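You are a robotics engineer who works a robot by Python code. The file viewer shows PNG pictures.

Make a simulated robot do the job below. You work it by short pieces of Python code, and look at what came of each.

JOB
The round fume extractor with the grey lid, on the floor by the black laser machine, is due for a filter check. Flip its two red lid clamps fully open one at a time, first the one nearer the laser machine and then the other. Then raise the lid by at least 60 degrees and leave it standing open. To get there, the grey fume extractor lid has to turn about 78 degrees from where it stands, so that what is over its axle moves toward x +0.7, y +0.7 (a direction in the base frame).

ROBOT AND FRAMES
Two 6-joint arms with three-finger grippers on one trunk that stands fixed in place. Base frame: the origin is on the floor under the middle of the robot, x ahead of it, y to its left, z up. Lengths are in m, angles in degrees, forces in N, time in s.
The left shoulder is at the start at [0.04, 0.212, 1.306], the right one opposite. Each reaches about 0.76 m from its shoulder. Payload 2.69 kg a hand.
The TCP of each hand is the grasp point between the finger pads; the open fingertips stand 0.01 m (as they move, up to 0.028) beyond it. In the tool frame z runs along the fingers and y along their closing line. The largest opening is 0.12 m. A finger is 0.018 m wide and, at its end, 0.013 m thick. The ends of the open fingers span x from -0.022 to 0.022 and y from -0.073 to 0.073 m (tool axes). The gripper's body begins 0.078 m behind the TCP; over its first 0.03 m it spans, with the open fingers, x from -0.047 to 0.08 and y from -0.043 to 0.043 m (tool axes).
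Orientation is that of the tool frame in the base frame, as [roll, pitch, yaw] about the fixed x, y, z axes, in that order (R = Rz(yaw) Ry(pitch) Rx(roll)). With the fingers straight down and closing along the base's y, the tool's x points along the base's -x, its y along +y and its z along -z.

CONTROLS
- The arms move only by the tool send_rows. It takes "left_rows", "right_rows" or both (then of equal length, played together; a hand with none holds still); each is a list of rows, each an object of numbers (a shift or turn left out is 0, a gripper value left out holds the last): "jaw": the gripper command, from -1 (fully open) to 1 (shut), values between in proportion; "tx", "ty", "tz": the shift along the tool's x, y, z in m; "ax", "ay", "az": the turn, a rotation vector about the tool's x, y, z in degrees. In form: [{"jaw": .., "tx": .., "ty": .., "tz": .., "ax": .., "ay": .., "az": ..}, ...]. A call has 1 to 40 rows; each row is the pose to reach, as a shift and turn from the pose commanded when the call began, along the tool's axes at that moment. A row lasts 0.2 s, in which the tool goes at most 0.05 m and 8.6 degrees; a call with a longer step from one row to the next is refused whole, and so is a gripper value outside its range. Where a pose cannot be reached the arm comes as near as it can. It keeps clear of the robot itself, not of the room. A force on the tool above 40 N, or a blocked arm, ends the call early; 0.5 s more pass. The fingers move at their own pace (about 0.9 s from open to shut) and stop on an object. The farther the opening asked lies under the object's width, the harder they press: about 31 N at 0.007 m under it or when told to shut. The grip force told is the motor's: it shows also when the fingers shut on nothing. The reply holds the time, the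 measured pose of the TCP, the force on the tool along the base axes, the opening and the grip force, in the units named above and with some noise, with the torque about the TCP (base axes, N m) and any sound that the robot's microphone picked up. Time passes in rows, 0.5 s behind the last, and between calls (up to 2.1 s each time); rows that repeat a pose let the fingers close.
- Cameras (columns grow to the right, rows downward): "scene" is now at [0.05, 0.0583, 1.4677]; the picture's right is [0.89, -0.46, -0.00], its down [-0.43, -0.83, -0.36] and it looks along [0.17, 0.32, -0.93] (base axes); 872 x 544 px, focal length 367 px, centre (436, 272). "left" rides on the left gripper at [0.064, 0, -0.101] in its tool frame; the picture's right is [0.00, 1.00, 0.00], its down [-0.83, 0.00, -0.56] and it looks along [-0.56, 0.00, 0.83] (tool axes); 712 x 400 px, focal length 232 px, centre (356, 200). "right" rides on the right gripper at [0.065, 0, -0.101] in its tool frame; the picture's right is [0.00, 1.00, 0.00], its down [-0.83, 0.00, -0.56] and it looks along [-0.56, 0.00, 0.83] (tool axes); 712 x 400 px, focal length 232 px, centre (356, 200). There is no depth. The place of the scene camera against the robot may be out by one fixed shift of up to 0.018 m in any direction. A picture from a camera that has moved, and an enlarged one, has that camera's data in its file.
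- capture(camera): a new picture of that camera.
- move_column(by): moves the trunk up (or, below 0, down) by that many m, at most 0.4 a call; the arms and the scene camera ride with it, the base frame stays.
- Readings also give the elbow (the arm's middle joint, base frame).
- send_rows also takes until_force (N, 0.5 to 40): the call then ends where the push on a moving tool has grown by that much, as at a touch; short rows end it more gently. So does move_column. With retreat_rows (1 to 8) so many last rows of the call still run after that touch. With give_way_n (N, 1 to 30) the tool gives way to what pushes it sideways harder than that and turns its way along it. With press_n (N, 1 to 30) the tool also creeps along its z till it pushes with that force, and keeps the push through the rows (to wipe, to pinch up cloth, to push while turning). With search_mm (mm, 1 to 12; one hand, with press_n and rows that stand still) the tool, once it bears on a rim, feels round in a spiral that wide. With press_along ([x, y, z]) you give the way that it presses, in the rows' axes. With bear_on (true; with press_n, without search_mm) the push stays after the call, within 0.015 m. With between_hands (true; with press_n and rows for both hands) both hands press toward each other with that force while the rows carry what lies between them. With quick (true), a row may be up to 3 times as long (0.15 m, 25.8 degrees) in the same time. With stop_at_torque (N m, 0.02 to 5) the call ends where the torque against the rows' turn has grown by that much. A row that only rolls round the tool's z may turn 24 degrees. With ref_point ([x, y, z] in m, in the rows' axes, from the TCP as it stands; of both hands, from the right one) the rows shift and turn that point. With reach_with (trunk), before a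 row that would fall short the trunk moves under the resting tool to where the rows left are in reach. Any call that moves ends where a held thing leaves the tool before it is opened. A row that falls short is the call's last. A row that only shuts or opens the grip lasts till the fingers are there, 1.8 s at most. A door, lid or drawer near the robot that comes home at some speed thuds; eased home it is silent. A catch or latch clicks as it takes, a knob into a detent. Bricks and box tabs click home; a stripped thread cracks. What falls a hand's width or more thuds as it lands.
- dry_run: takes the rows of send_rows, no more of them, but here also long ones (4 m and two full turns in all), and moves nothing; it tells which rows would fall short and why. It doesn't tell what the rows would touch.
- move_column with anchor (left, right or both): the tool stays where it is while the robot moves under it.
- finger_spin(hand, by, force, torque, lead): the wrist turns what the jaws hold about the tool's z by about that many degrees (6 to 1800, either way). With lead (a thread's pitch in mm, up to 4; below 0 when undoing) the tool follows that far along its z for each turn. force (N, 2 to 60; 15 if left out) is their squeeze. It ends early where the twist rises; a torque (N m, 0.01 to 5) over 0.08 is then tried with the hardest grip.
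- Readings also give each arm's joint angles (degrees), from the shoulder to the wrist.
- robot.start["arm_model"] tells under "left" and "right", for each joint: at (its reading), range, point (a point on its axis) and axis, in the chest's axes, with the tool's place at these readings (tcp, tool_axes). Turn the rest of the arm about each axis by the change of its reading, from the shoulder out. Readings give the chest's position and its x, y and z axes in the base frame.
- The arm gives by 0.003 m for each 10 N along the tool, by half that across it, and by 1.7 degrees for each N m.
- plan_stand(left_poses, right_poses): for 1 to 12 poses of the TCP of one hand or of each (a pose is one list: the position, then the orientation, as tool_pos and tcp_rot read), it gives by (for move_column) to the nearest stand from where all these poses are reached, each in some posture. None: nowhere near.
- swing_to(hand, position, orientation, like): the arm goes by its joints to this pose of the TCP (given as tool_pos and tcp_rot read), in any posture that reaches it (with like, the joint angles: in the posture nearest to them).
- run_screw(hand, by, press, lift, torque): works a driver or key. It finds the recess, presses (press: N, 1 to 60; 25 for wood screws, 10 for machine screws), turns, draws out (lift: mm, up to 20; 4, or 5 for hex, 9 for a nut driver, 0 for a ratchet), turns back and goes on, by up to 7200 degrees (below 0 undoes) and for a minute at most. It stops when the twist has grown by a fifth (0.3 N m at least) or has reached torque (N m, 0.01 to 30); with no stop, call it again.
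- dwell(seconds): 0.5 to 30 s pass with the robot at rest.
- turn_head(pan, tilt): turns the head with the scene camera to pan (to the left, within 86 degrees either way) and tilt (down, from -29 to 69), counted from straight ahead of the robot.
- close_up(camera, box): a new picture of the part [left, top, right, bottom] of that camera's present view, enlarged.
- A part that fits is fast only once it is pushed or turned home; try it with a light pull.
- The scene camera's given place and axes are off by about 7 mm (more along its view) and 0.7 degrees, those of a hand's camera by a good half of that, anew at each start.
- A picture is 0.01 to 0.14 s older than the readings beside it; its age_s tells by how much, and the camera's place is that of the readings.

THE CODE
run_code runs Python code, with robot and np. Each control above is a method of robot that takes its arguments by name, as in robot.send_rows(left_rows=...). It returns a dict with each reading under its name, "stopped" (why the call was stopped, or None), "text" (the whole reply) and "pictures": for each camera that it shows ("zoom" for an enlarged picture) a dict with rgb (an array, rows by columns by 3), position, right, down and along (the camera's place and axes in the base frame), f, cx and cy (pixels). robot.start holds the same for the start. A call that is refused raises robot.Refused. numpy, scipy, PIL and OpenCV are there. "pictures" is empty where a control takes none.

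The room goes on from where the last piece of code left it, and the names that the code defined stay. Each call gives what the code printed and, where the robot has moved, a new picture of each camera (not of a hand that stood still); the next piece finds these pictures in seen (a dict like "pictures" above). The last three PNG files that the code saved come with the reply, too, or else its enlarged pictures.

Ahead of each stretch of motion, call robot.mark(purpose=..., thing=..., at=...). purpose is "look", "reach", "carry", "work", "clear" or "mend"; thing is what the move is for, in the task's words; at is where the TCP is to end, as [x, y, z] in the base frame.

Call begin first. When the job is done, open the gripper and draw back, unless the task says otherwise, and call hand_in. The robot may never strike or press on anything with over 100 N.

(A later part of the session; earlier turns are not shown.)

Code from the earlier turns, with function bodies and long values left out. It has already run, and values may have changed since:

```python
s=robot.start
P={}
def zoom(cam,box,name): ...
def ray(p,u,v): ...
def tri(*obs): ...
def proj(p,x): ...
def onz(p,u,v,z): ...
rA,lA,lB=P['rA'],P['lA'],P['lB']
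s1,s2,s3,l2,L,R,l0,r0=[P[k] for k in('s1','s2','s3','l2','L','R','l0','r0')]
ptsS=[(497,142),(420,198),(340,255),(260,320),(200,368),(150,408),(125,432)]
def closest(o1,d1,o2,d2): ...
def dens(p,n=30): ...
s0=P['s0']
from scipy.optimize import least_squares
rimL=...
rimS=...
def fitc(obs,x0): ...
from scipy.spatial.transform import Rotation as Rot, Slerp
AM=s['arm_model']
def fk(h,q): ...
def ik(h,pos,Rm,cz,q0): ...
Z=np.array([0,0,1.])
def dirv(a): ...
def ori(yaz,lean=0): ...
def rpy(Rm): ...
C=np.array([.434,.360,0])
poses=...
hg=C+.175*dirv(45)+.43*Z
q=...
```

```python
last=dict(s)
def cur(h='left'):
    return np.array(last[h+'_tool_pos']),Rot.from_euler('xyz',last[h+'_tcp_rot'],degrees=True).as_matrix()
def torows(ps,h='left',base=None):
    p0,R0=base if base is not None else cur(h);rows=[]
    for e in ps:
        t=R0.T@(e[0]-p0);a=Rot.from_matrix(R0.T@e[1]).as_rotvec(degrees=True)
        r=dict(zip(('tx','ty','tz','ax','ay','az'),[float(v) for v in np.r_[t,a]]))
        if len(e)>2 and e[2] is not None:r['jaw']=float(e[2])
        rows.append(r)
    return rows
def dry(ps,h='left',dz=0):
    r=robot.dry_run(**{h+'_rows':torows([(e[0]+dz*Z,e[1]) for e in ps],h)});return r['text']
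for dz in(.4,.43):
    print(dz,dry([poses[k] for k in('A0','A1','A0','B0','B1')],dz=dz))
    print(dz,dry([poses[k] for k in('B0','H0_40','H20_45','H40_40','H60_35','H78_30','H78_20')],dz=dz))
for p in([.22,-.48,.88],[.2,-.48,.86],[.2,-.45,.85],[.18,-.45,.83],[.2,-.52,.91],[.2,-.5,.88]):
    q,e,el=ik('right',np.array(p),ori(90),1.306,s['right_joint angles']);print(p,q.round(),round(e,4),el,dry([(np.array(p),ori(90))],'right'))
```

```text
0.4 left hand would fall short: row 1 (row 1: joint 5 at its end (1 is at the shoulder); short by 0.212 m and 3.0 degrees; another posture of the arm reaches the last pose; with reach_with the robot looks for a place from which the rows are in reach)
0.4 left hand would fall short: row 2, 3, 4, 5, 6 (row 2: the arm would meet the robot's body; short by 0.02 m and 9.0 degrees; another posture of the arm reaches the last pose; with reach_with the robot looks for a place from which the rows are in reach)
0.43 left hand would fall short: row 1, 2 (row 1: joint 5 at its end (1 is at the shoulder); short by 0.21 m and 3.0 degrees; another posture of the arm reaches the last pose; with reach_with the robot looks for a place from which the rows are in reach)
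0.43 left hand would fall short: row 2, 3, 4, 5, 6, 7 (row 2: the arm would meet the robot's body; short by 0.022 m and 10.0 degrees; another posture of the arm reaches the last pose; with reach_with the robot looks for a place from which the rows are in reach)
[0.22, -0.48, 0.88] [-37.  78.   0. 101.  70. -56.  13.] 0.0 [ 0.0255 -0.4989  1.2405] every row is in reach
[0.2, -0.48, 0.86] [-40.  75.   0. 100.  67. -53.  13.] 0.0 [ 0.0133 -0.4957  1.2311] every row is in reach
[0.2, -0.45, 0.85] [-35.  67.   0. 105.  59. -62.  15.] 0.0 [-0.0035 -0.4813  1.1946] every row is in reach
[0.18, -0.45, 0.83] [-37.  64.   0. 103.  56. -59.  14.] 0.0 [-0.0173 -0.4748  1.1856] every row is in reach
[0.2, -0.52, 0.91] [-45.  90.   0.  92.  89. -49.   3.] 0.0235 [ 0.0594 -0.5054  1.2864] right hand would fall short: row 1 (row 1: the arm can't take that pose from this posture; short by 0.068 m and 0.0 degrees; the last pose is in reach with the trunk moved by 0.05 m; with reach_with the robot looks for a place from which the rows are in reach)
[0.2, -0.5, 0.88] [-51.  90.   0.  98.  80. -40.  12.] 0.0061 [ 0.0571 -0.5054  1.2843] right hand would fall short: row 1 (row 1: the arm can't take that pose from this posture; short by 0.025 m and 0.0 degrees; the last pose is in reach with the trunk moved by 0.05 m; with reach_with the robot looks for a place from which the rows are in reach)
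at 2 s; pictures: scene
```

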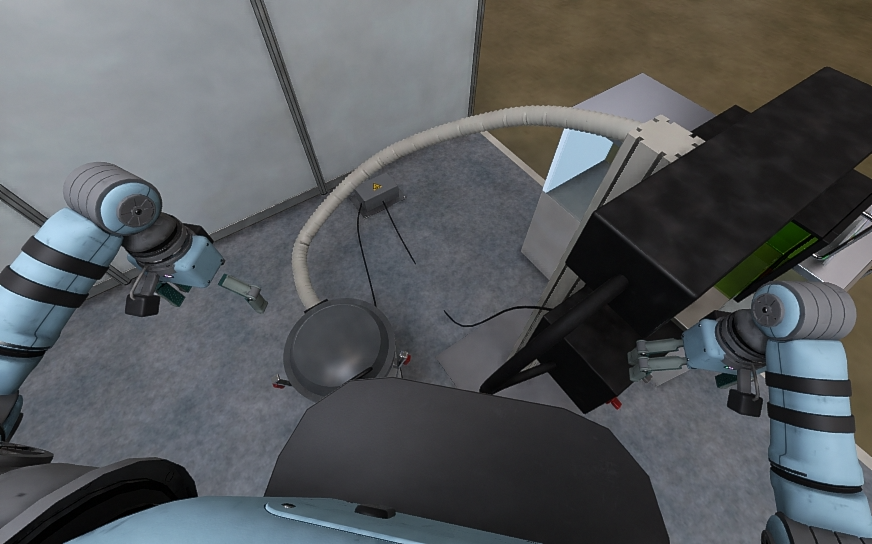

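```python
def fwd(Rm,deg): return Rot.from_euler('y',-deg,degrees=True).as_matrix()@Rm
def seg(a,b,n,ease=True):
    sl=Slerp([0,1],Rot.from_matrix([a[1],b[1]]));out=[]
    for i in range(1,n+1):
        t=i/n
        if ease:t=t*t*(3-2*t)
        out.append((a[0]+(b[0]-a[0])*t,sl(t).as_matrix()))
    return out
for ln in(5,10,14):
    Lp=seg(cur(),(np.array([.435,.205,.95]),fwd(ori(93),ln)),9);q=s['left_joint angles'];o=[]
    for p,Rm in Lp:
        q,e,el=ik('left',p,Rm,1.306,q);o.append((round(q[5]),round(e,3)))
    print(ln,o,el,dry(Lp))
Rp=seg(cur('right'),(np.array([.19,-.41,.84]),ori(90)),9);q=s['right_joint angles']
for p,Rm in Rp:
    q,e,el=ik('right',p,Rm,1.306,q);print(p,q.round(),round(e,4),el)
print(dry(Rp,'right'))
```

```text
5 [(-108, np.float64(0.0)), (-113, np.float64(0.0)), (-115, np.float64(0.007)), (-115, np.float64(0.017)), (-115, np.float64(0.025)), (-115, np.float64(0.026)), (-115, np.float64(0.021)), (-115, np.float64(0.015)), (-115, np.float64(0.012))] [0.196  0.2045 1.0567] left hand would fall short: row 3, 4, 5, 6, 7, 8, 9 (row 3: joint 5 at its end (1 is at the shoulder); short by 0.019 m and 0.0 degrees; the last pose is in reach with the trunk moved by 0.05 m; with reach_with the robot looks for a place from which the rows are in reach)
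10 [(-108, np.float64(0.0)), (-112, np.float64(0.0)), (-115, np.float64(0.004)), (-115, np.float64(0.012)), (-115, np.float64(0.018)), (-115, np.float64(0.017)), (-115, np.float64(0.011)), (-115, np.float64(0.005)), (-115, np.float64(0.002))] [0.1853 0.2045 1.0503] left hand would fall short: row 3, 4, 5, 6, 7, 8, 9 (row 3: joint 5 at its end (1 is at the shoulder); short by 0.01 m and 0.0 degrees; another posture of the arm reaches the last pose; with reach_with the robot looks for a place from which the rows are in reach)
14 [(-108, np.float64(0.0)), (-111, np.float64(0.0)), (-115, np.float64(0.001)), (-115, np.float64(0.008)), (-115, np.float64(0.012)), (-115, np.float64(0.01)), (-115, np.float64(0.003)), (-114, np.float64(0.0)), (-113, np.float64(0.0))] [0.1733 0.2041 1.0438] left hand would fall short: row 4, 5, 6, 7, 8, 9 (row 4: joint 5 at its end (1 is at the shoulder); short by 0.036 m and 2.0 degrees; another posture of the arm reaches the last pose; with reach_with the robot looks for a place from which the rows are in reach)
[ 0.3327 -0.3243  0.9079] [   8.   27.    0.  108.   30. -114.    9.] 0.0 [ 0.1053 -0.3464  1.0523]
[ 0.3191 -0.3325  0.9014] [   5.   30.    0.  109.   33. -111.   10.] 0.0 [ 0.0891 -0.3596  1.056 ]
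[ 0.2995 -0.3443  0.8921] [  -0.   35.    0.  111.   36. -107.   12.] 0.0 [ 0.0661 -0.3786  1.0646]
[ 0.2762 -0.3583  0.881 ] [  -7.   40.    0.  112.   40. -100.   14.] 0.0 [ 0.0402 -0.4005  1.0797]
[ 0.2516 -0.373   0.8693] [-14.  46.   0. 113.  44. -92.  16.] 0.0 [ 0.0162 -0.4217  1.1005]
[ 0.2283 -0.387   0.8582] [-21.  51.   0. 113.  47. -84.  18.] 0.0 [-0.0022 -0.4393  1.1234]
[ 0.2087 -0.3988  0.8489] [-28.  55.   0. 112.  48. -76.  19.] 0.0 [-0.0139 -0.4518  1.1435]
[ 0.1951 -0.407   0.8424] [-32.  57.   0. 111.  49. -71.  19.] 0.0 [-0.02   -0.459   1.1569]
[ 0.19 -0.41  0.84] [-33.  58.   0. 111.  49. -69.  19.] 0.0 [-0.0219 -0.4613  1.1617]
every row is in reach
at 2 s; pictures: scene
```

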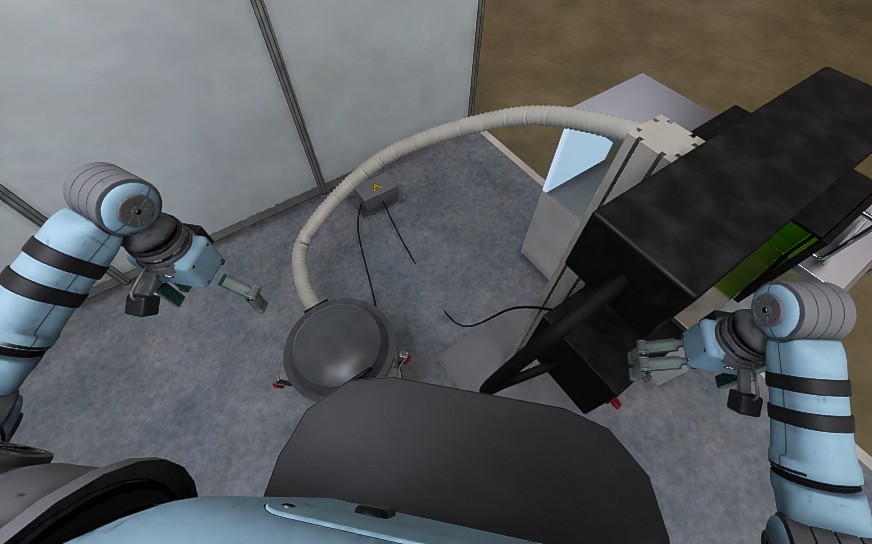

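```python
def show(r,h='left'):
    print({k:r[k] for k in r if k.startswith(h) or k in('stopped','time_s','chest position') or 'sound' in k})
def go(ps,h='left',**kw):
    r=robot.send_rows(**{h+'_rows':torows(ps,h)},**kw);last.update(r);show(r,h);return r
robot.mark(purpose='clear',thing='right hand away from the laser machine',at=[.19,-.41,.84])
r=go(seg(cur('right'),(np.array([.19,-.41,.84]),ori(90)),7),'right')
```

```text
{'stopped': None, 'time_s': 3.5, 'right_tool_pos': [0.1885, -0.4102, 0.8411], 'right_tcp_rot': [179.9, 0.2, -180.0], 'right_contact_force': [0.1, -0.6, 0.3], 'right_torque': [0.01, 0.04, 0.01], 'right_gripper_width': 0.1201, 'right_grasp_force': 0.0, 'right_joint angles': [-34.2, 59.0, 0.0, 111.5, 49.6, -68.4, 19.7], 'right_elbow': [-0.0223, -0.4642, 1.1672], "right joints allow a turn about the tool's z of": [150.0, -190.0], 'chest position': [0.0005, -0.0015, 1.3059]}
at 3 s; pictures: scene, right
```

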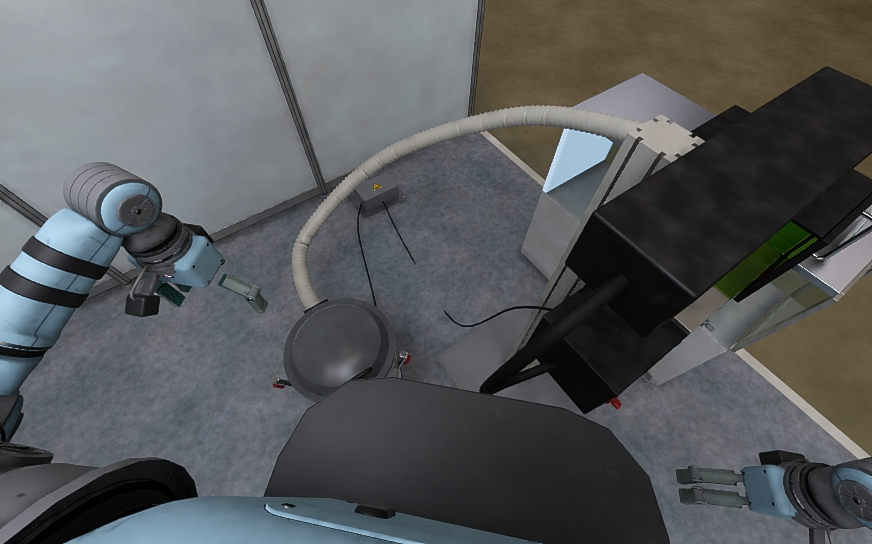

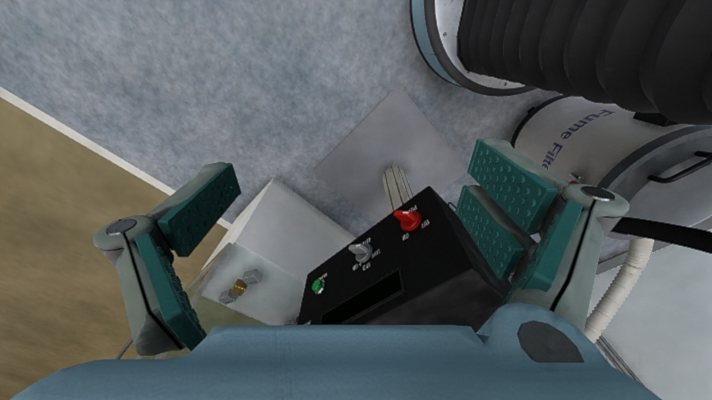

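```python
P['R2']=R2=seen['right']
r2=zoom('right',[560,95,712,225],'r2')
for q in((620,225),(660,231),(711,240)):
    o,d=ray(R2,*q)
    D=dens(ptsS);e=[closest(o,d,*ray(s2,*a)) for a in D];i=np.argmin(e)
    print(q,D[i].round(),tri((R2,*q),(s2,*D[i])))
for z in(.48,.5,.52,.54,.56):print(z,proj(r2,[.434,.36,z]),proj(r0,[.434,.36,z]),proj(r2,[.306,.33,z]))
```

```text
(620, 225) [133. 425.] (array([ 0.3225, -0.0581,  0.7063]), [0.0002, 0.0002])
(660, 231) [125. 432.] (array([ 0.3068, -0.0499,  0.7367]), [0.0005, 0.0005])
(711, 240) [125. 432.] (array([ 0.2939, -0.0459,  0.77  ]), [0.0042, 0.0042])
0.48 [596.1414 324.1494] [591.4087 263.135 ] [696.7449 168.8908]
0.5 [626.1303 338.8376] [610.4318 268.7399] [734.831  180.3364]
0.52 [658.0124 354.4529] [630.7205 274.7177] [775.6997 192.6182]
0.54 [691.9727 371.0863] [652.4055 281.1069] [819.6676 205.8315]
0.56 [728.2215 388.8404] [675.6359 287.9515] [867.101  220.0861]
at 3 s; pictures: 052_zoom.png
```

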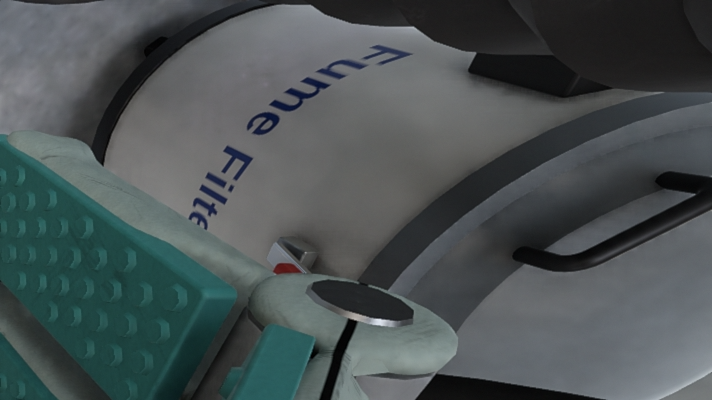

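```python
lH=P['lH']
print(tri((r2,520,255),(lH,283,307)),tri((r2,663,180),(lH,438,115)),tri((r2,580,263),(lH,243,302)))
print(tri((r2,580,263),(s3,549,362)),tri((lH,243,302),(s3,549,362)))
```

```text
(array([0.3737, 0.2501, 0.4849]), [0.0031, 0.0031]) (array([0.316 , 0.3072, 0.4842]), [0.0034, 0.0034]) (array([0.363 , 0.2467, 0.5189]), [0.0044, 0.0044])
(array([0.3607, 0.2362, 0.5255]), [0.0057, 0.0057]) (array([0.3721, 0.2408, 0.5019]), [0.0009, 0.0009])
at 3 s; pictures: none, as the robot has not moved
```

```python
robot.mark(purpose='reach',thing='red lid clamp nearer the laser machine',at=[.306,.397,.567])
r=robot.move_column(by=-0.4);last.update(r);print(r['text'])
```

```text
time_s: 9.1
left_tool_pos: [0.3072, 0.3965, 0.5679]
left_tcp_rot: [-180.0, 0.0, 179.9]
left_contact_force: [0.5, 0.3, -0.6]
left_torque: [-0.03, 0.0, 0.02]
left_gripper_width: 0.12
left_grasp_force: 0.1
left_joint angles: [3.6, 54.0, 0.0, 112.4, 57.3, -106.3, 18.6]
left_elbow: [0.078, 0.4504, 0.7338]
right_tool_pos: [0.1889, -0.4107, 0.4391]
right_tcp_rot: [179.9, 0.1, -179.9]
right_contact_force: [0.4, -0.1, -0.8]
right_torque: [0.03, 0.01, 0.01]
right_gripper_width: 0.1201
right_grasp_force: 0.1
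right_joint angles: [-33.9, 58.8, 0.0, 111.5, 49.6, -68.8, 19.6]
right_elbow: [-0.0228, -0.4618, 0.7635]
trunk travel left (down, up): [-0.032, 0.465]
chest position: [0.0006, 0.0001, 0.9058]
chest axes: [[1.0, 0.0, -0.0001], [0.0, 1.0, 0.0], [0.0001, 0.0, 1.0]]
head pan, tilt: [10.0, 57.9]
at 9 s; pictures: scene, right, left
```

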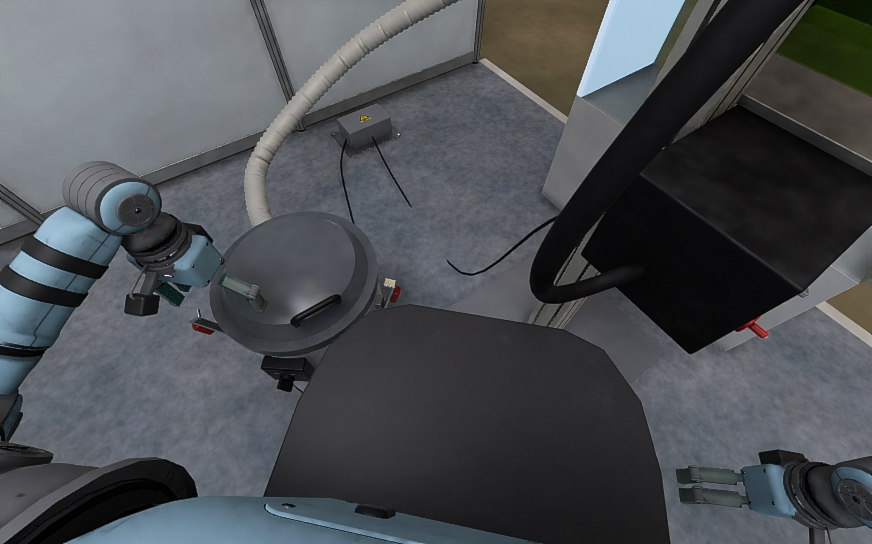

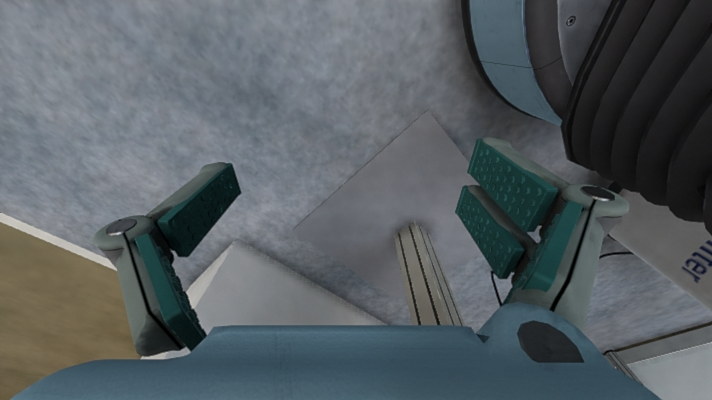

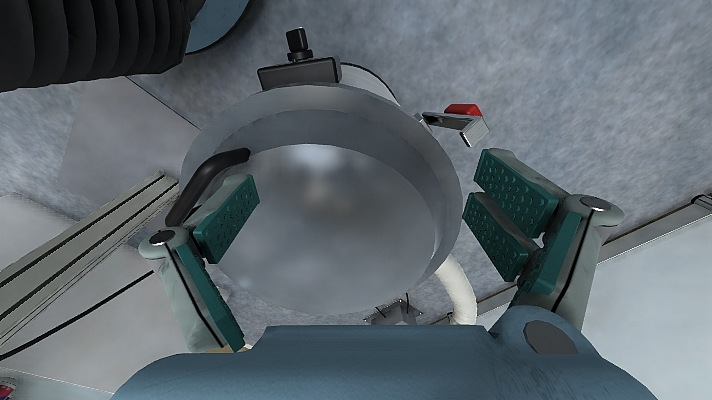

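```python
P['L2']=L2=seen['left'];P['S2']=S2=seen['scene']
lB2=zoom('left',[400,90,505,155],'lB2')
sA2=zoom('scene',[368,270,412,315],'sA2')
s4=zoom('scene',[180,230,410,375],'s4')
```

```text
at 9 s; pictures: 055_zoom.png, 056_zoom.png, 057_zoom.png
```

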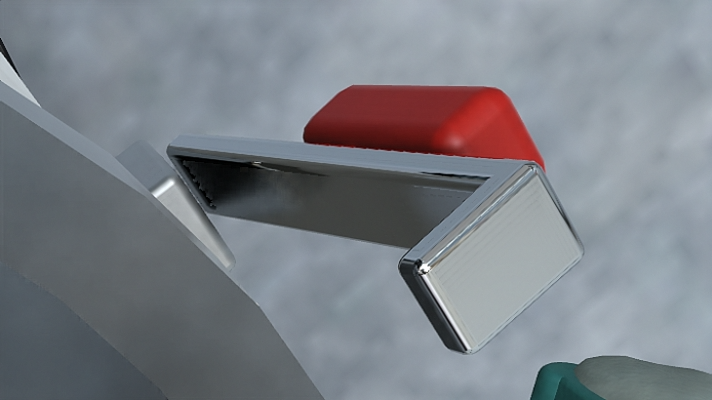

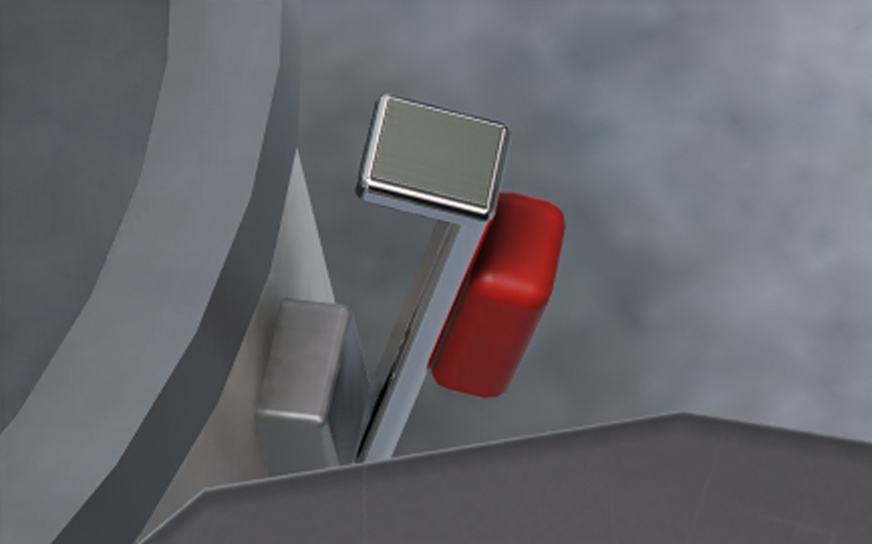

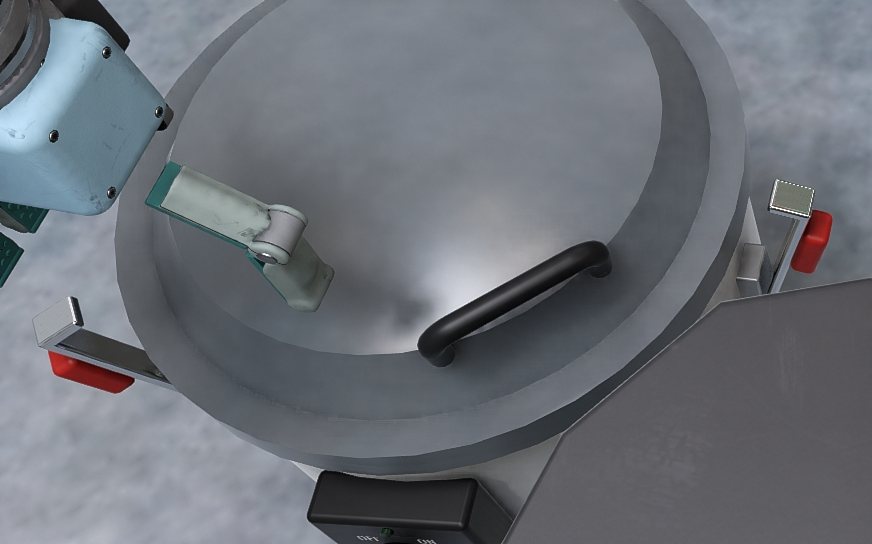

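```python
OBS={
'Bo1':[('lB',410,143),('lB2',537,163),('sB',254,277),('s4',41,347)],
'Bo2':[('lB',450,201),('lB2',584,252),('sB',226,193),('s4',33,319)],
'Bi1':[('lB',340,208),('lB2',420,268),('sB',355,212),('s4',77,324)],
'Bi2':[('lB',382,268),('lB2',470,352),('sB',331,128),('s4',70,296)],
'Bb1':[('lB',250,200),('lB2',168,150)],'Bb2':[('lB',287,248),('lB2',208,213)],
'Ao1':[('rA',371,205),('lA',254,205),('sA',484,238),('sA2',492,214)],
'Ao2':[('rA',350,258),('lA',269,269),('sA',498,148),('sA2',509,123)],
'Ai1':[('rA',447,208),('lA',326,206),('sA',371,217),('sA2',365,186)],
'Ai2':[('rA',424,261),('lA',338,271),('sA',387,126),('sA2',385,94)],
'Ab':[('rA',250,127),('sA',365,391),('r2',276,241)],
'H1':[('r2',520,255),('lH',283,307),('s4',599,268),('r0',536,199)],
'H2':[('r2',663,180),('lH',438,115),('s4',441,355),('L2',243,154)],
'Ga':[('s3',258,115),('lHinge',408,124),('s0',383,89)],'Gb':[('s3',359,60),('lHinge',253,261),('s0',492,119)]}
CAL={c:np.zeros(6) for c in 'lrs'}
def cal(n,cv=None):
    p=P[n];v=(cv or CAL)[n[0].lower()];M=np.c_[p['right'],p['down'],p['along']]
    M2=M@Rot.from_rotvec(v[3:]).as_matrix()
    return dict(p,position=p['position']+M@v[:3],right=M2[:,0],down=M2[:,1],along=M2[:,2])
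def bundle():
    global CAL,X
    ks=list(OBS);x0=np.r_[np.zeros(18),np.concatenate([tri(*[(P[n],u,v) for n,u,v in OBS[k]])[0] for k in ks])]
    def f(x):
        cv={c:x[6*i:6*i+6] for i,c in enumerate('lrs')};r=[]
        for c,(a,b) in zip('lrs',((.003,.005),(.003,.005),(.009,.009))):r+=list(cv[c][:3]/a)+list(cv[c][3:]/b)
        cs={}
        for i,k in enumerate(ks):
            pt=x[18+3*i:21+3*i]
            for n,u,v in OBS[k]:
                if n not in cs:cs[n]=cal(n,cv)
                p=cs[n];sg=np.hypot(1.5,(.0015 if k[0]=='H' else .0007)*p['f']/np.linalg.norm(pt-p['position']))
                r+=list((proj(p,pt)-[u,v])/sg)
        return r
    z=least_squares(f,x0,loss='soft_l1');CAL={c:z.x[6*i:6*i+6] for i,c in enumerate('lrs')}
    X={k:z.x[18+3*i:21+3*i] for i,k in enumerate(ks)}
    print('rms',np.sqrt(np.mean(z.fun**2)),np.abs(z.fun).max(),CAL)
bundle()
rim4=[(116,250),(130,325),(170,385),(240,427),(330,453),(420,457),(510,437),(600,397),(680,325),(730,235),(746,140),(718,60)]
cc=fitc([(cal('l0'),rimL),(cal('s3'),rimS),(cal('s4'),rim4)],[.43,.36,.44,.17]);print(cc)
C=np.r_[cc[0][:2],0]
for k,v in X.items():
    d=v-C;print(k,v,'r %.4f az %.1f'%(np.hypot(*d[:2]),np.degrees(np.arctan2(d[1],d[0]))))
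```

```text
rms 0.5522259504780542 3.540531597493346 {'l': array([-0.0106, -0.0027, -0.0038,  0.0051, -0.0055,  0.0042]), 'r': array([-0.0006,  0.0013,  0.0007, -0.0019, -0.0005, -0.0011]), 's': array([-0.0072,  0.0033,  0.0061, -0.0036,  0.0067, -0.0085])}
(array([0.4207, 0.3482, 0.4644, 0.1582]), np.float64(0.005651400073609314))
Bo1 [0.2876 0.4922 0.471 ] r 0.1961 az 132.7
Bo2 [0.2997 0.5022 0.472 ] r 0.1958 az 128.2
Bi1 [0.2997 0.4766 0.4779] r 0.1764 az 133.3
Bi2 [0.3124 0.4871 0.4771] r 0.1762 az 128.0
Bb1 [0.3082 0.4675 0.3761] r 0.1639 az 133.3
Bb2 [0.3201 0.4776 0.3769] r 0.1639 az 127.9
Ao1 [0.4219 0.1522 0.4703] r 0.1960 az -89.6
Ao2 [0.4383 0.153  0.4713] r 0.1959 az -84.9
Ai1 [0.421  0.1721 0.4747] r 0.1761 az -89.9
Ai2 [0.4374 0.1727 0.4759] r 0.1763 az -84.6
Ab [0.4206 0.1804 0.3717] r 0.1678 az -90.0
H1 [0.367  0.2383 0.4914] r 0.1223 az -116.0
H2 [0.3108 0.2946 0.4912] r 0.1223 az -154.0
Ga [0.5186 0.5018 0.4381] r 0.1821 az 57.5
Gb [0.5755 0.4471 0.4363] r 0.1837 az 32.6
at 9 s; pictures: none, as the robot has not moved
```

```python
import itertools
for k in('Bo1','Bi2','Ao1','H1','H2'):
    for a,b in itertools.combinations(OBS[k],2):
        print(k,a[0],b[0],tri((P[a[0]],*a[1:]),(P[b[0]],*b[1:])))
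for n in('L','lB','L2','lB2','s1','sB','S2','s4','sA2'):print(n,{k:v for k,v in P[n].items() if k!='rgb'})
```

```text
Bo1 lB lB2 (array([0.294 , 0.5051, 0.4667]), [0.0009, 0.0009])
Bo1 lB sB (array([0.2955, 0.5052, 0.463 ]), [0.0004, 0.0004])
Bo1 lB s4 (array([0.2958, 0.5047, 0.4651]), [0.0009, 0.0009])
Bo1 lB2 sB (array([0.2961, 0.5087, 0.4581]), [0.0014, 0.0014])
Bo1 lB2 s4 (array([0.2966, 0.5088, 0.4599]), [0.0016, 0.0016])
Bo1 sB s4 (array([0.2956, 0.5029, 0.4672]), [0.0004, 0.0004])
Bi2 lB lB2 (array([0.3193, 0.5005, 0.4717]), [0.0008, 0.0008])
Bi2 lB sB (array([0.3212, 0.5008, 0.4665]), [0.0006, 0.0006])
Bi2 lB s4 (array([0.321 , 0.4996, 0.4718]), [0.0011, 0.0011])
Bi2 lB2 sB (array([0.3228, 0.5048, 0.4612]), [0.0015, 0.0015])
Bi2 lB2 s4 (array([0.3239, 0.5064, 0.4622]), [0.0015, 0.0015])
Bi2 sB s4 (array([0.32  , 0.4956, 0.4766]), [0.0004, 0.0004])
Ao1 rA lA (array([0.4276, 0.1629, 0.461 ]), [0.0055, 0.0055])
Ao1 rA sA (array([0.4239, 0.155 , 0.4699]), [0.0043, 0.0043])
Ao1 rA sA2 (array([0.4207, 0.1487, 0.4789]), [0.004, 0.004])
Ao1 lA sA (array([0.4358, 0.1583, 0.4499]), [0.001, 0.001])
Ao1 lA sA2 (array([0.4385, 0.1574, 0.4501]), [0.0018, 0.0018])
Ao1 sA sA2 (array([0.4286, 0.1538, 0.471 ]), [0.0017, 0.0017])
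H1 r2 lH (array([0.3737, 0.2501, 0.4849]), [0.0031, 0.0031])
H1 r2 s4 (array([0.3696, 0.2403, 0.4922]), [0.0027, 0.0027])
H1 r2 r0 (array([0.3633, 0.2317, 0.4978]), [0.0006, 0.0006])
H1 lH s4 (array([0.3794, 0.2469, 0.476 ]), [0.0006, 0.0006])
H1 lH r0 (array([0.3712, 0.2491, 0.4838]), [0.0057, 0.0057])
H1 s4 r0 (array([0.3665, 0.2367, 0.4969]), [0.0038, 0.0038])
H2 r2 lH (array([0.316 , 0.3072, 0.4842]), [0.0034, 0.0034])
H2 r2 s4 (array([0.3135, 0.2989, 0.4904]), [0.0034, 0.0034])
H2 r2 L2 (array([0.3143, 0.3039, 0.4873]), [0.0029, 0.0029])
H2 lH s4 (array([0.3209, 0.3054, 0.4781]), [0.0007, 0.0007])
H2 lH L2 (array([0.317 , 0.3067, 0.4917]), [0.0018, 0.0018])
H2 s4 L2 (array([0.3188, 0.3019, 0.4847]), [0.0003, 0.0003])
L {'position': array([0.2423, 0.3971, 1.0691]), 'right': array([0.005 , 1.    , 0.0011]), 'down': array([ 0.831 , -0.0047,  0.5561]), 'along': array([ 0.5562, -0.0019, -0.8311]), 'f': 231.6, 'cx': 356.0, 'cy': 200.0, 'age_s': 0.027}
lB {'position': array([0.2423, 0.3971, 1.0691]), 'right': array([0.005 , 1.    , 0.0011]), 'down': array([ 0.831 , -0.0047,  0.5561]), 'along': array([ 0.5562, -0.0019, -0.8311]), 'f': 2316.4, 'cx': -59.0, 'cy': 1420.0, 'age_s': 0.027}
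L2 {'position': array([0.2419, 0.3981, 0.6701]), 'right': array([0.0052, 1.    , 0.0017]), 'down': array([ 0.8307, -0.0052,  0.5568]), 'along': array([ 0.5568, -0.0016, -0.8307]), 'f': 231.6, 'cx': 356.0, 'cy': 200.0, 'age_s': 0.023}
lB2 {'position': array([0.2419, 0.3981, 0.6701]), 'right': array([0.0052, 1.    , 0.0017]), 'down': array([ 0.8307, -0.0052,  0.5568]), 'along': array([ 0.5568, -0.0016, -0.8307]), 'f': 1425.5, 'cx': -237.8, 'cy': 676.9, 'age_s': 0.023}
s1 {'position': array([0.1018, 0.0145, 1.4817]), 'right': array([ 0.1736, -0.9848,  0.0001]), 'down': array([-0.8347, -0.1472, -0.5306]), 'along': array([ 0.5226,  0.092 , -0.8476]), 'f': 367.1, 'cx': 436.0, 'cy': 272.0, 'age_s': 0.028}
sB {'position': array([0.1018, 0.0145, 1.4817]), 'right': array([ 0.1736, -0.9848,  0.0001]), 'down': array([-0.8347, -0.1472, -0.5306]), 'along': array([ 0.5226,  0.092 , -0.8476]), 'f': 5873.1, 'cx': 2868.0, 'cy': -1504.0, 'age_s': 0.028}
S2 {'position': array([0.1017, 0.0143, 1.0809]), 'right': array([ 0.1735, -0.9848,  0.    ]), 'down': array([-0.8347, -0.147 , -0.5307]), 'along': array([ 0.5226,  0.0921, -0.8476]), 'f': 367.1, 'cx': 436.0, 'cy': 272.0, 'age_s': 0.041}
s4 {'position': array([0.1017, 0.0143, 1.0809]), 'right': array([ 0.1735, -0.9848,  0.    ]), 'down': array([-0.8347, -0.147 , -0.5307]), 'along': array([ 0.5226,  0.0921, -0.8476]), 'f': 1377.1, 'cx': 965.0, 'cy': 157.6, 'age_s': 0.041}
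sA2 {'position': array([0.1017, 0.0143, 1.0809]), 'right': array([ 0.1735, -0.9848,  0.    ]), 'down': array([-0.8347, -0.147 , -0.5307]), 'along': array([ 0.5226,  0.0921, -0.8476]), 'f': 4437.5, 'cx': 992.1, 'cy': 24.2, 'age_s': 0.041}
at 9 s; pictures: none, as the robot has not moved
```

```python
def bundle():
    global CAL,X
    ks=list(OBS);X0=[tri(*[(P[n],u,v) for n,u,v in OBS[k]])[0] for k in ks]
    grp={n:tuple(np.round(P[n]['position'],2)) for k in ks for n,_,_ in OBS[k]};gs=sorted(set(grp.values()));N=18+3*len(ks)
    x0=np.r_[np.zeros(18),np.concatenate(X0),np.zeros(3*len(gs))]
    def f(x):
        cv={c:x[6*i:6*i+6] for i,c in enumerate('lrs')};r=list(x[N:]/.0008)
        for c,(a,b) in zip('lrs',((.003,.005),(.003,.005),(.008,.009))):r+=list(cv[c][:3]/a)+list(cv[c][3:]/b)
        cs={}
        for i,k in enumerate(ks):
            pt=x[18+3*i:21+3*i]
            for n,u,v in OBS[k]:
                if n not in cs:
                    cs[n]=cal(n,cv);j=gs.index(grp[n]);cs[n]['position']=cs[n]['position']+x[N+3*j:N+3*j+3]
                p=cs[n];sg=np.hypot(1.5,(.002 if k[0]=='H' else .0007)*p['f']/((X0[i]-P[n]['position'])@P[n]['along']))
                r+=list((proj(p,pt)-[u,v])/sg)
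        return r
    z=least_squares(f,x0);CAL={c:z.x[6*i:6*i+6] for i,c in enumerate('lrs')}
    X={k:z.x[18+3*i:21+3*i] for i,k in enumerate(ks)}
    print('rms',np.sqrt(np.mean(z.fun**2)),np.abs(z.fun).max(),CAL)
def report():
    global C
    cc=fitc([(cal('l0'),rimL),(cal('s3'),rimS),(cal('s4'),rim4)],[.43,.36,.44,.17]);print(cc)
    C=np.r_[cc[0][:2],0]
    for k,v in X.items():
        d=v-C;print(k,v,'r %.4f az %.1f'%(np.hypot(*d[:2]),np.degrees(np.arctan2(d[1],d[0]))))
bundle();report()
from scipy.interpolate import CubicSpline
from scipy.spatial.transform import RotationSpline
def spline(ws,n,ts=None):
    if ts is None:
        d=np.r_[0,np.cumsum([np.linalg.norm(b[0]-a[0])+.1*Rot.from_matrix(a[1].T@b[1]).magnitude() for a,b in zip(ws,ws[1:])])];ts=d/d[-1]
    cs=CubicSpline(ts,[w[0] for w in ws],bc_type='natural');R0=ws[0][1]
    rs=CubicSpline(ts,[Rot.from_matrix(R0.T@w[1]).as_rotvec() for w in ws],bc_type='natural')
    t=np.arange(1,n+1)/n;t=.35*t+.65*t*t*(3-2*t)
    return [(cs(a),R0@Rot.from_rotvec(rs(a)).as_matrix()) for a in t]
def chk(ps,v=True):
    q=last['left_joint angles'];cz=last['chest position'][2]
    for e in ps:
        q,er,el=ik('left',e[0],e[1],cz,q)
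        if v:print(e[0],q.round(),round(er,4),el)
    print(dry(ps))
path=spline([cur(),(np.array([.375,.295,.565]),fwd(ori(92),22)),(np.array([.43,.195,.525]),fwd(ori(93),4))],12)
chk(path)
```

```text
rms 0.44006691633085265 2.0470605568971574 {'l': array([-0.0061, -0.0025, -0.0031,  0.0046, -0.0068,  0.0024]), 'r': array([-0.0003,  0.0014,  0.0007, -0.0014, -0.0007,  0.0007]), 's': array([-0.0083,  0.0038,  0.0047, -0.0016,  0.0058, -0.0085])}
(array([0.4222, 0.3515, 0.4625, 0.1588]), np.float64(0.0055475333584982245))
Bo1 [0.2881 0.4956 0.4703] r 0.1968 az 132.9
Bo2 [0.3001 0.5055 0.4715] r 0.1965 az 128.4
Bi1 [0.3002 0.48   0.4772] r 0.1772 az 133.5
Bi2 [0.3129 0.4905 0.4765] r 0.1768 az 128.2
Bb1 [0.3088 0.4707 0.3759] r 0.1645 az 133.6
Bb2 [0.3207 0.4808 0.3765] r 0.1644 az 128.1
Ao1 [0.4234 0.1548 0.4687] r 0.1967 az -89.7
Ao2 [0.4397 0.1557 0.4697] r 0.1966 az -84.9
Ai1 [0.4224 0.1748 0.473 ] r 0.1767 az -89.9
Ai2 [0.4388 0.1754 0.4743] r 0.1769 az -84.6
Ab [0.4219 0.1833 0.3699] r 0.1682 az -90.1
H1 [0.3683 0.2413 0.4898] r 0.1227 az -116.1
H2 [0.3117 0.2977 0.4898] r 0.1229 az -154.0
Ga [0.5197 0.5055 0.4369] r 0.1823 az 57.7
Gb [0.577  0.4508 0.4347] r 0.1839 az 32.7
[0.3129 0.3883 0.5685] [   3.   54.    0.  114.   56. -104.   20.] 0.0 [0.0763 0.4477 0.7334]
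[0.3218 0.3756 0.5693] [   2.   52.    0.  118.   54. -102.   22.] 0.0 [0.0736 0.4442 0.7282]
[0.333  0.3594 0.57  ] [   1.   50.    0.  121.   50. -100.   24.] 0.0 [0.0716 0.4357 0.7172]
[0.3458 0.3405 0.5702] [   1.   45.    0.  124.   44. -100.   25.] 0.0 [0.0722 0.4187 0.6988]
[0.3596 0.3196 0.5689] [   2.   38.    0.  126.   36. -101.   23.] 0.0 [0.0773 0.3908 0.6751]
[0.3734 0.2977 0.5656] [   5.   29.    0.  125.   28. -104.   19.] 0.0 [0.0888 0.3529 0.6521]
[0.3865 0.2754 0.5597] [   8.   20.    0.  122.   20. -108.   13.] 0.0 [0.1069 0.3104 0.6367]
[0.3987 0.2539 0.5519] [  12.   12.    0.  117.   12. -111.    8.] 0.0 [0.1283 0.2709 0.6314]
[0.4094 0.2341 0.5435] [  16.    5.    0.  111.    6. -113.    5.] 0.0 [0.1493 0.2395 0.634 ]
[0.4184 0.2171 0.5356] [  20.    1.    0.  104.    1. -114.    3.] 0.0 [0.1677 0.2175 0.6408]
[0.4255 0.2037 0.5292] [  24.   -2.    0.   98.   -2. -115.    3.] 0.0 [0.1823 0.2035 0.6484]
[0.43  0.195 0.525] [  26.   -3.    0.   93.   -3. -115.    3.] 0.0 [0.1918 0.1959 0.6543]
left hand would fall short: row 11, 12 (row 11: the arm would meet the robot's body; short by 0.01 m and 2.0 degrees; the last pose is in reach with the trunk moved by 0.1 m; with reach_with the robot looks for a place from which the rows are in reach)
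at 9 s; pictures: scene
```

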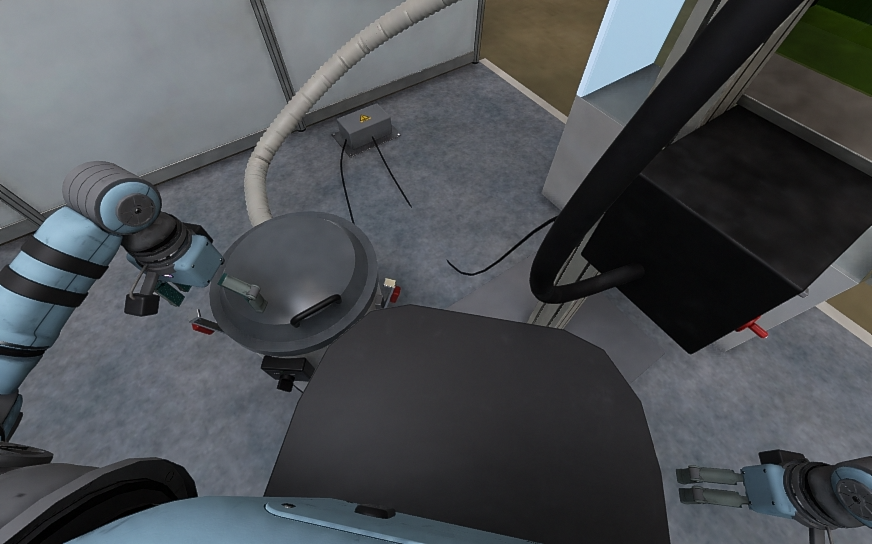

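```python
def jpath(qs,n=8):
    cz=last['chest position'][2];out=[];a=np.array(last['left_joint angles'])
    for b in qs:
        b=np.array(b,float)
        for t in np.arange(1,n+1)/n:
            p,Rm,_=fk('left',a+(b-a)*t);out.append((p+cz*Z,Rm))
        a=b
    return out
import re,time
t0=time.time()
for q1,e in((-20,110),(-10,110),(0,110),(10,100),(20,90),(26,80),(30,60),(35,45),(40,30),(50,40)):
    res=None
    for q2 in range(10,-17,-2):
        t=dry(jpath([[q1,15,0,e,10,-80,0],[q1,q2,0,e,0,-80,0]],6))
        if 'every row' not in t: res=(q2,t[:150]);break
    print(q1,e,res)
print(time.time()-t0)
```

```text
-20 110 (-2, "left hand would fall short: row 12 (row 12: the arm would meet the robot's body; short by 0.009 m and 1.0 degrees; no clear posture reaches the last p")
-10 110 (-2, "left hand would fall short: row 12 (row 12: the arm would meet the robot's body; short by 0.009 m and 1.0 degrees; the last pose is in reach with the ")
0 110 (-2, "left hand would fall short: row 12 (row 12: the arm would meet the robot's body; short by 0.009 m and 1.0 degrees; the last pose is in reach with the ")
10 100 (-2, "left hand would fall short: row 12 (row 12: the arm would meet the robot's body; short by 0.011 m and 1.0 degrees; the last pose is in reach with the ")
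20 90 (-2, "left hand would fall short: row 12 (row 12: the arm would meet the robot's body; short by 0.013 m and 1.0 degrees; the last pose is in reach with the ")
26 80 (-2, "left hand would fall short: row 12 (row 12: the arm would meet the robot's body; short by 0.014 m and 1.0 degrees; the last pose is in reach with the ")
30 60 (-2, "left hand would fall short: row 12 (row 12: the arm would meet the robot's body; short by 0.016 m and 1.0 degrees; the last pose is in reach with the ")
35 45 (-16, "left hand would fall short: row 12 (row 12: the arm would meet the robot's body; short by 0.01 m and 1.0 degrees; no clear posture reaches the last po")
40 30 None
50 40 None
22.563778400421143
at 9 s; pictures: scene
```

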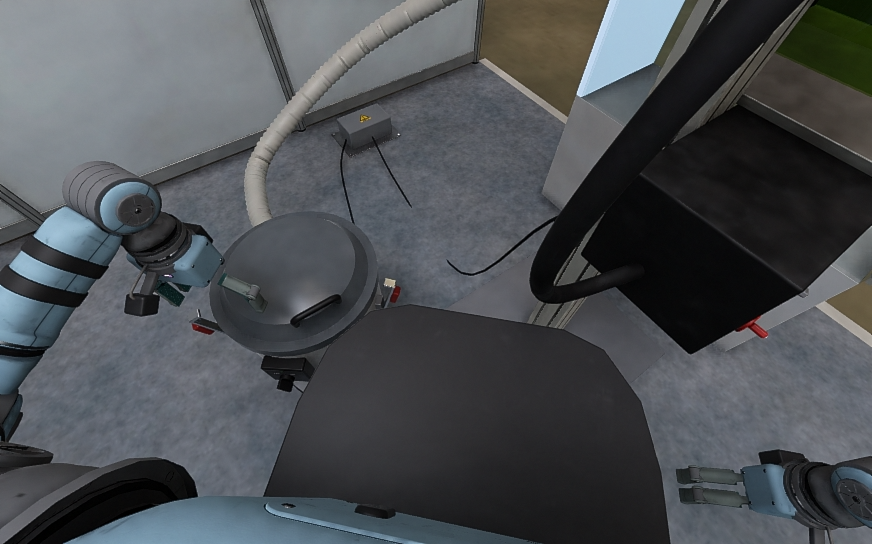

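```python
TIP=.028
def tippose(az,r,z,Rm,off=0):
    # r,z: the outer lower edge of the shut fingertips
    tip=C+(r-.013)*dirv(az)+z*Z+off*dirv(az+90)
    return (tip-TIP*Rm[:,2],Rm)
azA=-87.3
hov=tippose(azA,.168,.497,fwd(ori(92.7,-8),5))
path=spline([cur(),(np.array([.375,.298,.572]),fwd(ori(92,-4),21)),hov],12)
arcA=[tippose(azA,r,z,fwd(ori(92.7,a),b)) for r,z,a,b in((.170,.467,-8,-2),(.182,.466,-9,-4),(.199,.458,-10,-8),(.22,.442,-8,-10),(.236,.42,-5,-10),(.241,.396,-3,-9),(.242,.376,0,-8),(.24,.356,0,-7),(.233,.338,2,-5))]
chk(path+arcA)
```

```text
[0.313  0.3886 0.5694] [   3.   54.    0.  114.   57. -104.   20.] 0.0 [0.0767 0.4486 0.7346]
[0.3219 0.3763 0.5715] [   2.   53.    0.  117.   56. -102.   22.] 0.0 [0.0744 0.4468 0.7317]
[0.3332 0.3606 0.5738] [  2.  52.   0. 120.  53. -99.  24.] 0.0 [0.0728 0.4415 0.7245]
[0.3461 0.3423 0.5755] [  2.  48.   0. 123.  49. -98.  25.] 0.0 [0.0737 0.4295 0.7104]
[0.3598 0.3221 0.5755] [  3.  42.   0. 124.  44. -99.  24.] 0.0 [0.0787 0.4084 0.6901]
[0.3733 0.3007 0.5726] [   5.   35.    0.  124.   38. -101.   22.] 0.0 [0.0896 0.378  0.668 ]
[0.3861 0.2791 0.5662] [   9.   26.    0.  121.   32. -105.   18.] 0.0 [0.1065 0.3418 0.6502]
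[0.3976 0.2581 0.5572] [  12.   19.    0.  117.   26. -109.   13.] 0.0 [0.1262 0.3062 0.6407]
[0.4077 0.2388 0.5472] [  16.   13.    0.  111.   21. -111.   10.] 0.0 [0.1455 0.2764 0.6388]
[0.4161 0.2221 0.5376] [  19.    8.    0.  105.   17. -113.    8.] 0.0 [0.1624 0.2542 0.6416]
[0.4227 0.2091 0.5298] [  22.    5.    0.   99.   14. -113.    7.] 0.0 [0.1756 0.2393 0.6461]
[0.4269 0.2006 0.5246] [  24.    4.    0.   95.   13. -113.    7.] 0.0 [0.1842 0.2308 0.65  ]
[0.4304 0.1986 0.4947] [  28.    3.    0.   81.   11. -111.    5.] 0.0 [0.2019 0.2261 0.6605]
[0.4319 0.1871 0.4936] [  30.    1.    0.   78.   11. -111.    6.] 0.0 [0.2093 0.2195 0.6653]
[0.4346 0.1706 0.4853] [  33.   -0.    0.   69.   10. -110.    7.] 0.0 [0.2238 0.2097 0.6761]
[0.4366 0.1486 0.4693] [  36.   -4.    0.   61.    5. -106.    7.] 0.0 [0.2328 0.1899 0.6847]
[0.4374 0.1312 0.4475] [ 37.  -8.   0.  53.  -0. -99.   8.] 0.0 [0.2367 0.1727 0.6906]
[0.4372 0.1252 0.4236] [ 38.  -9.   0.  46.  -3. -92.   9.] 0.0 [0.2382 0.1659 0.6934]
[0.4369 0.1228 0.4037] [ 39. -10.   0.  38.  -7. -86.  11.] 0.0 [0.2428 0.1595 0.6993]
[0.4363 0.1248 0.3838] [ 41. -10.   0.  30.  -7. -78.  11.] 0.0 [0.2486 0.1622 0.7044]
[0.435  0.1308 0.3659] [ 41. -10.   0.  24.  -9. -72.  13.] 0.0 [0.2508 0.1621 0.7067]
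every row is in reach
at 9 s; pictures: scene
```

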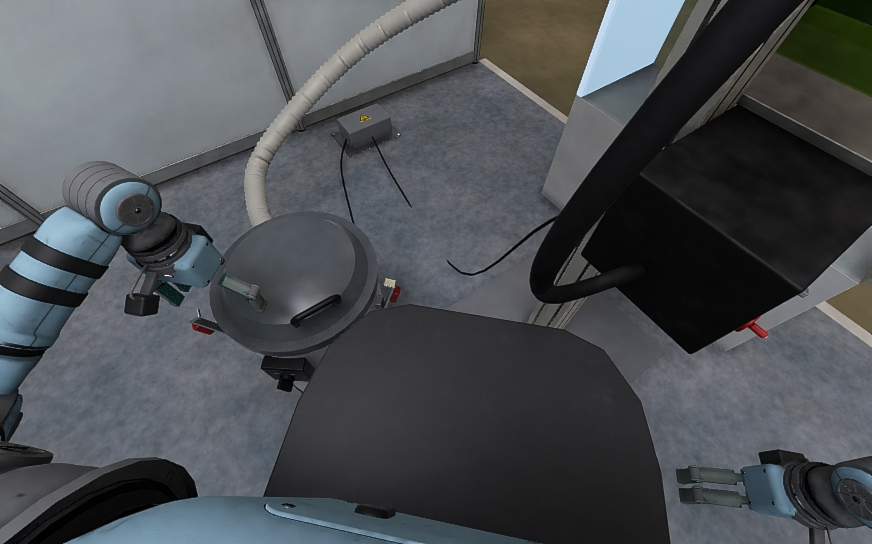

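```python
robot.mark(purpose='reach',thing='red lid clamp nearer the laser machine',at=[float(a) for a in hov[0]])
jw=[-1]*5+[-.7,-.3,.1,.5,.9,1,1]
r=go([(p,Rm,j) for (p,Rm),j in zip(path,jw)])
lA3=zoom('left',[270,40,440,190],'lA3')
sA3=zoom('scene',[330,215,430,315],'sA3')
```

```text
{'stopped': None, 'time_s': 12.0, 'left_tool_pos': [0.4265, 0.2003, 0.5231], 'left_tcp_rot': [-171.7, 4.7, -177.5], 'left_contact_force': [0.2, 0.5, 0.5], 'left_torque': [0.01, -0.03, -0.01], 'left_gripper_width': 0.0001, 'left_grasp_force': 25.7, 'left_joint angles': [24.1, 3.8, 0.0, 94.9, 12.7, -113.5, 6.5], 'left_elbow': [0.1829, 0.2298, 0.6476], "left joints allow a turn about the tool's z of": [170.0, -160.0], 'chest position': [0.0006, -0.0, 0.9059]}
at 12 s; pictures: scene, left, 155_zoom.png, 156_zoom.png
```

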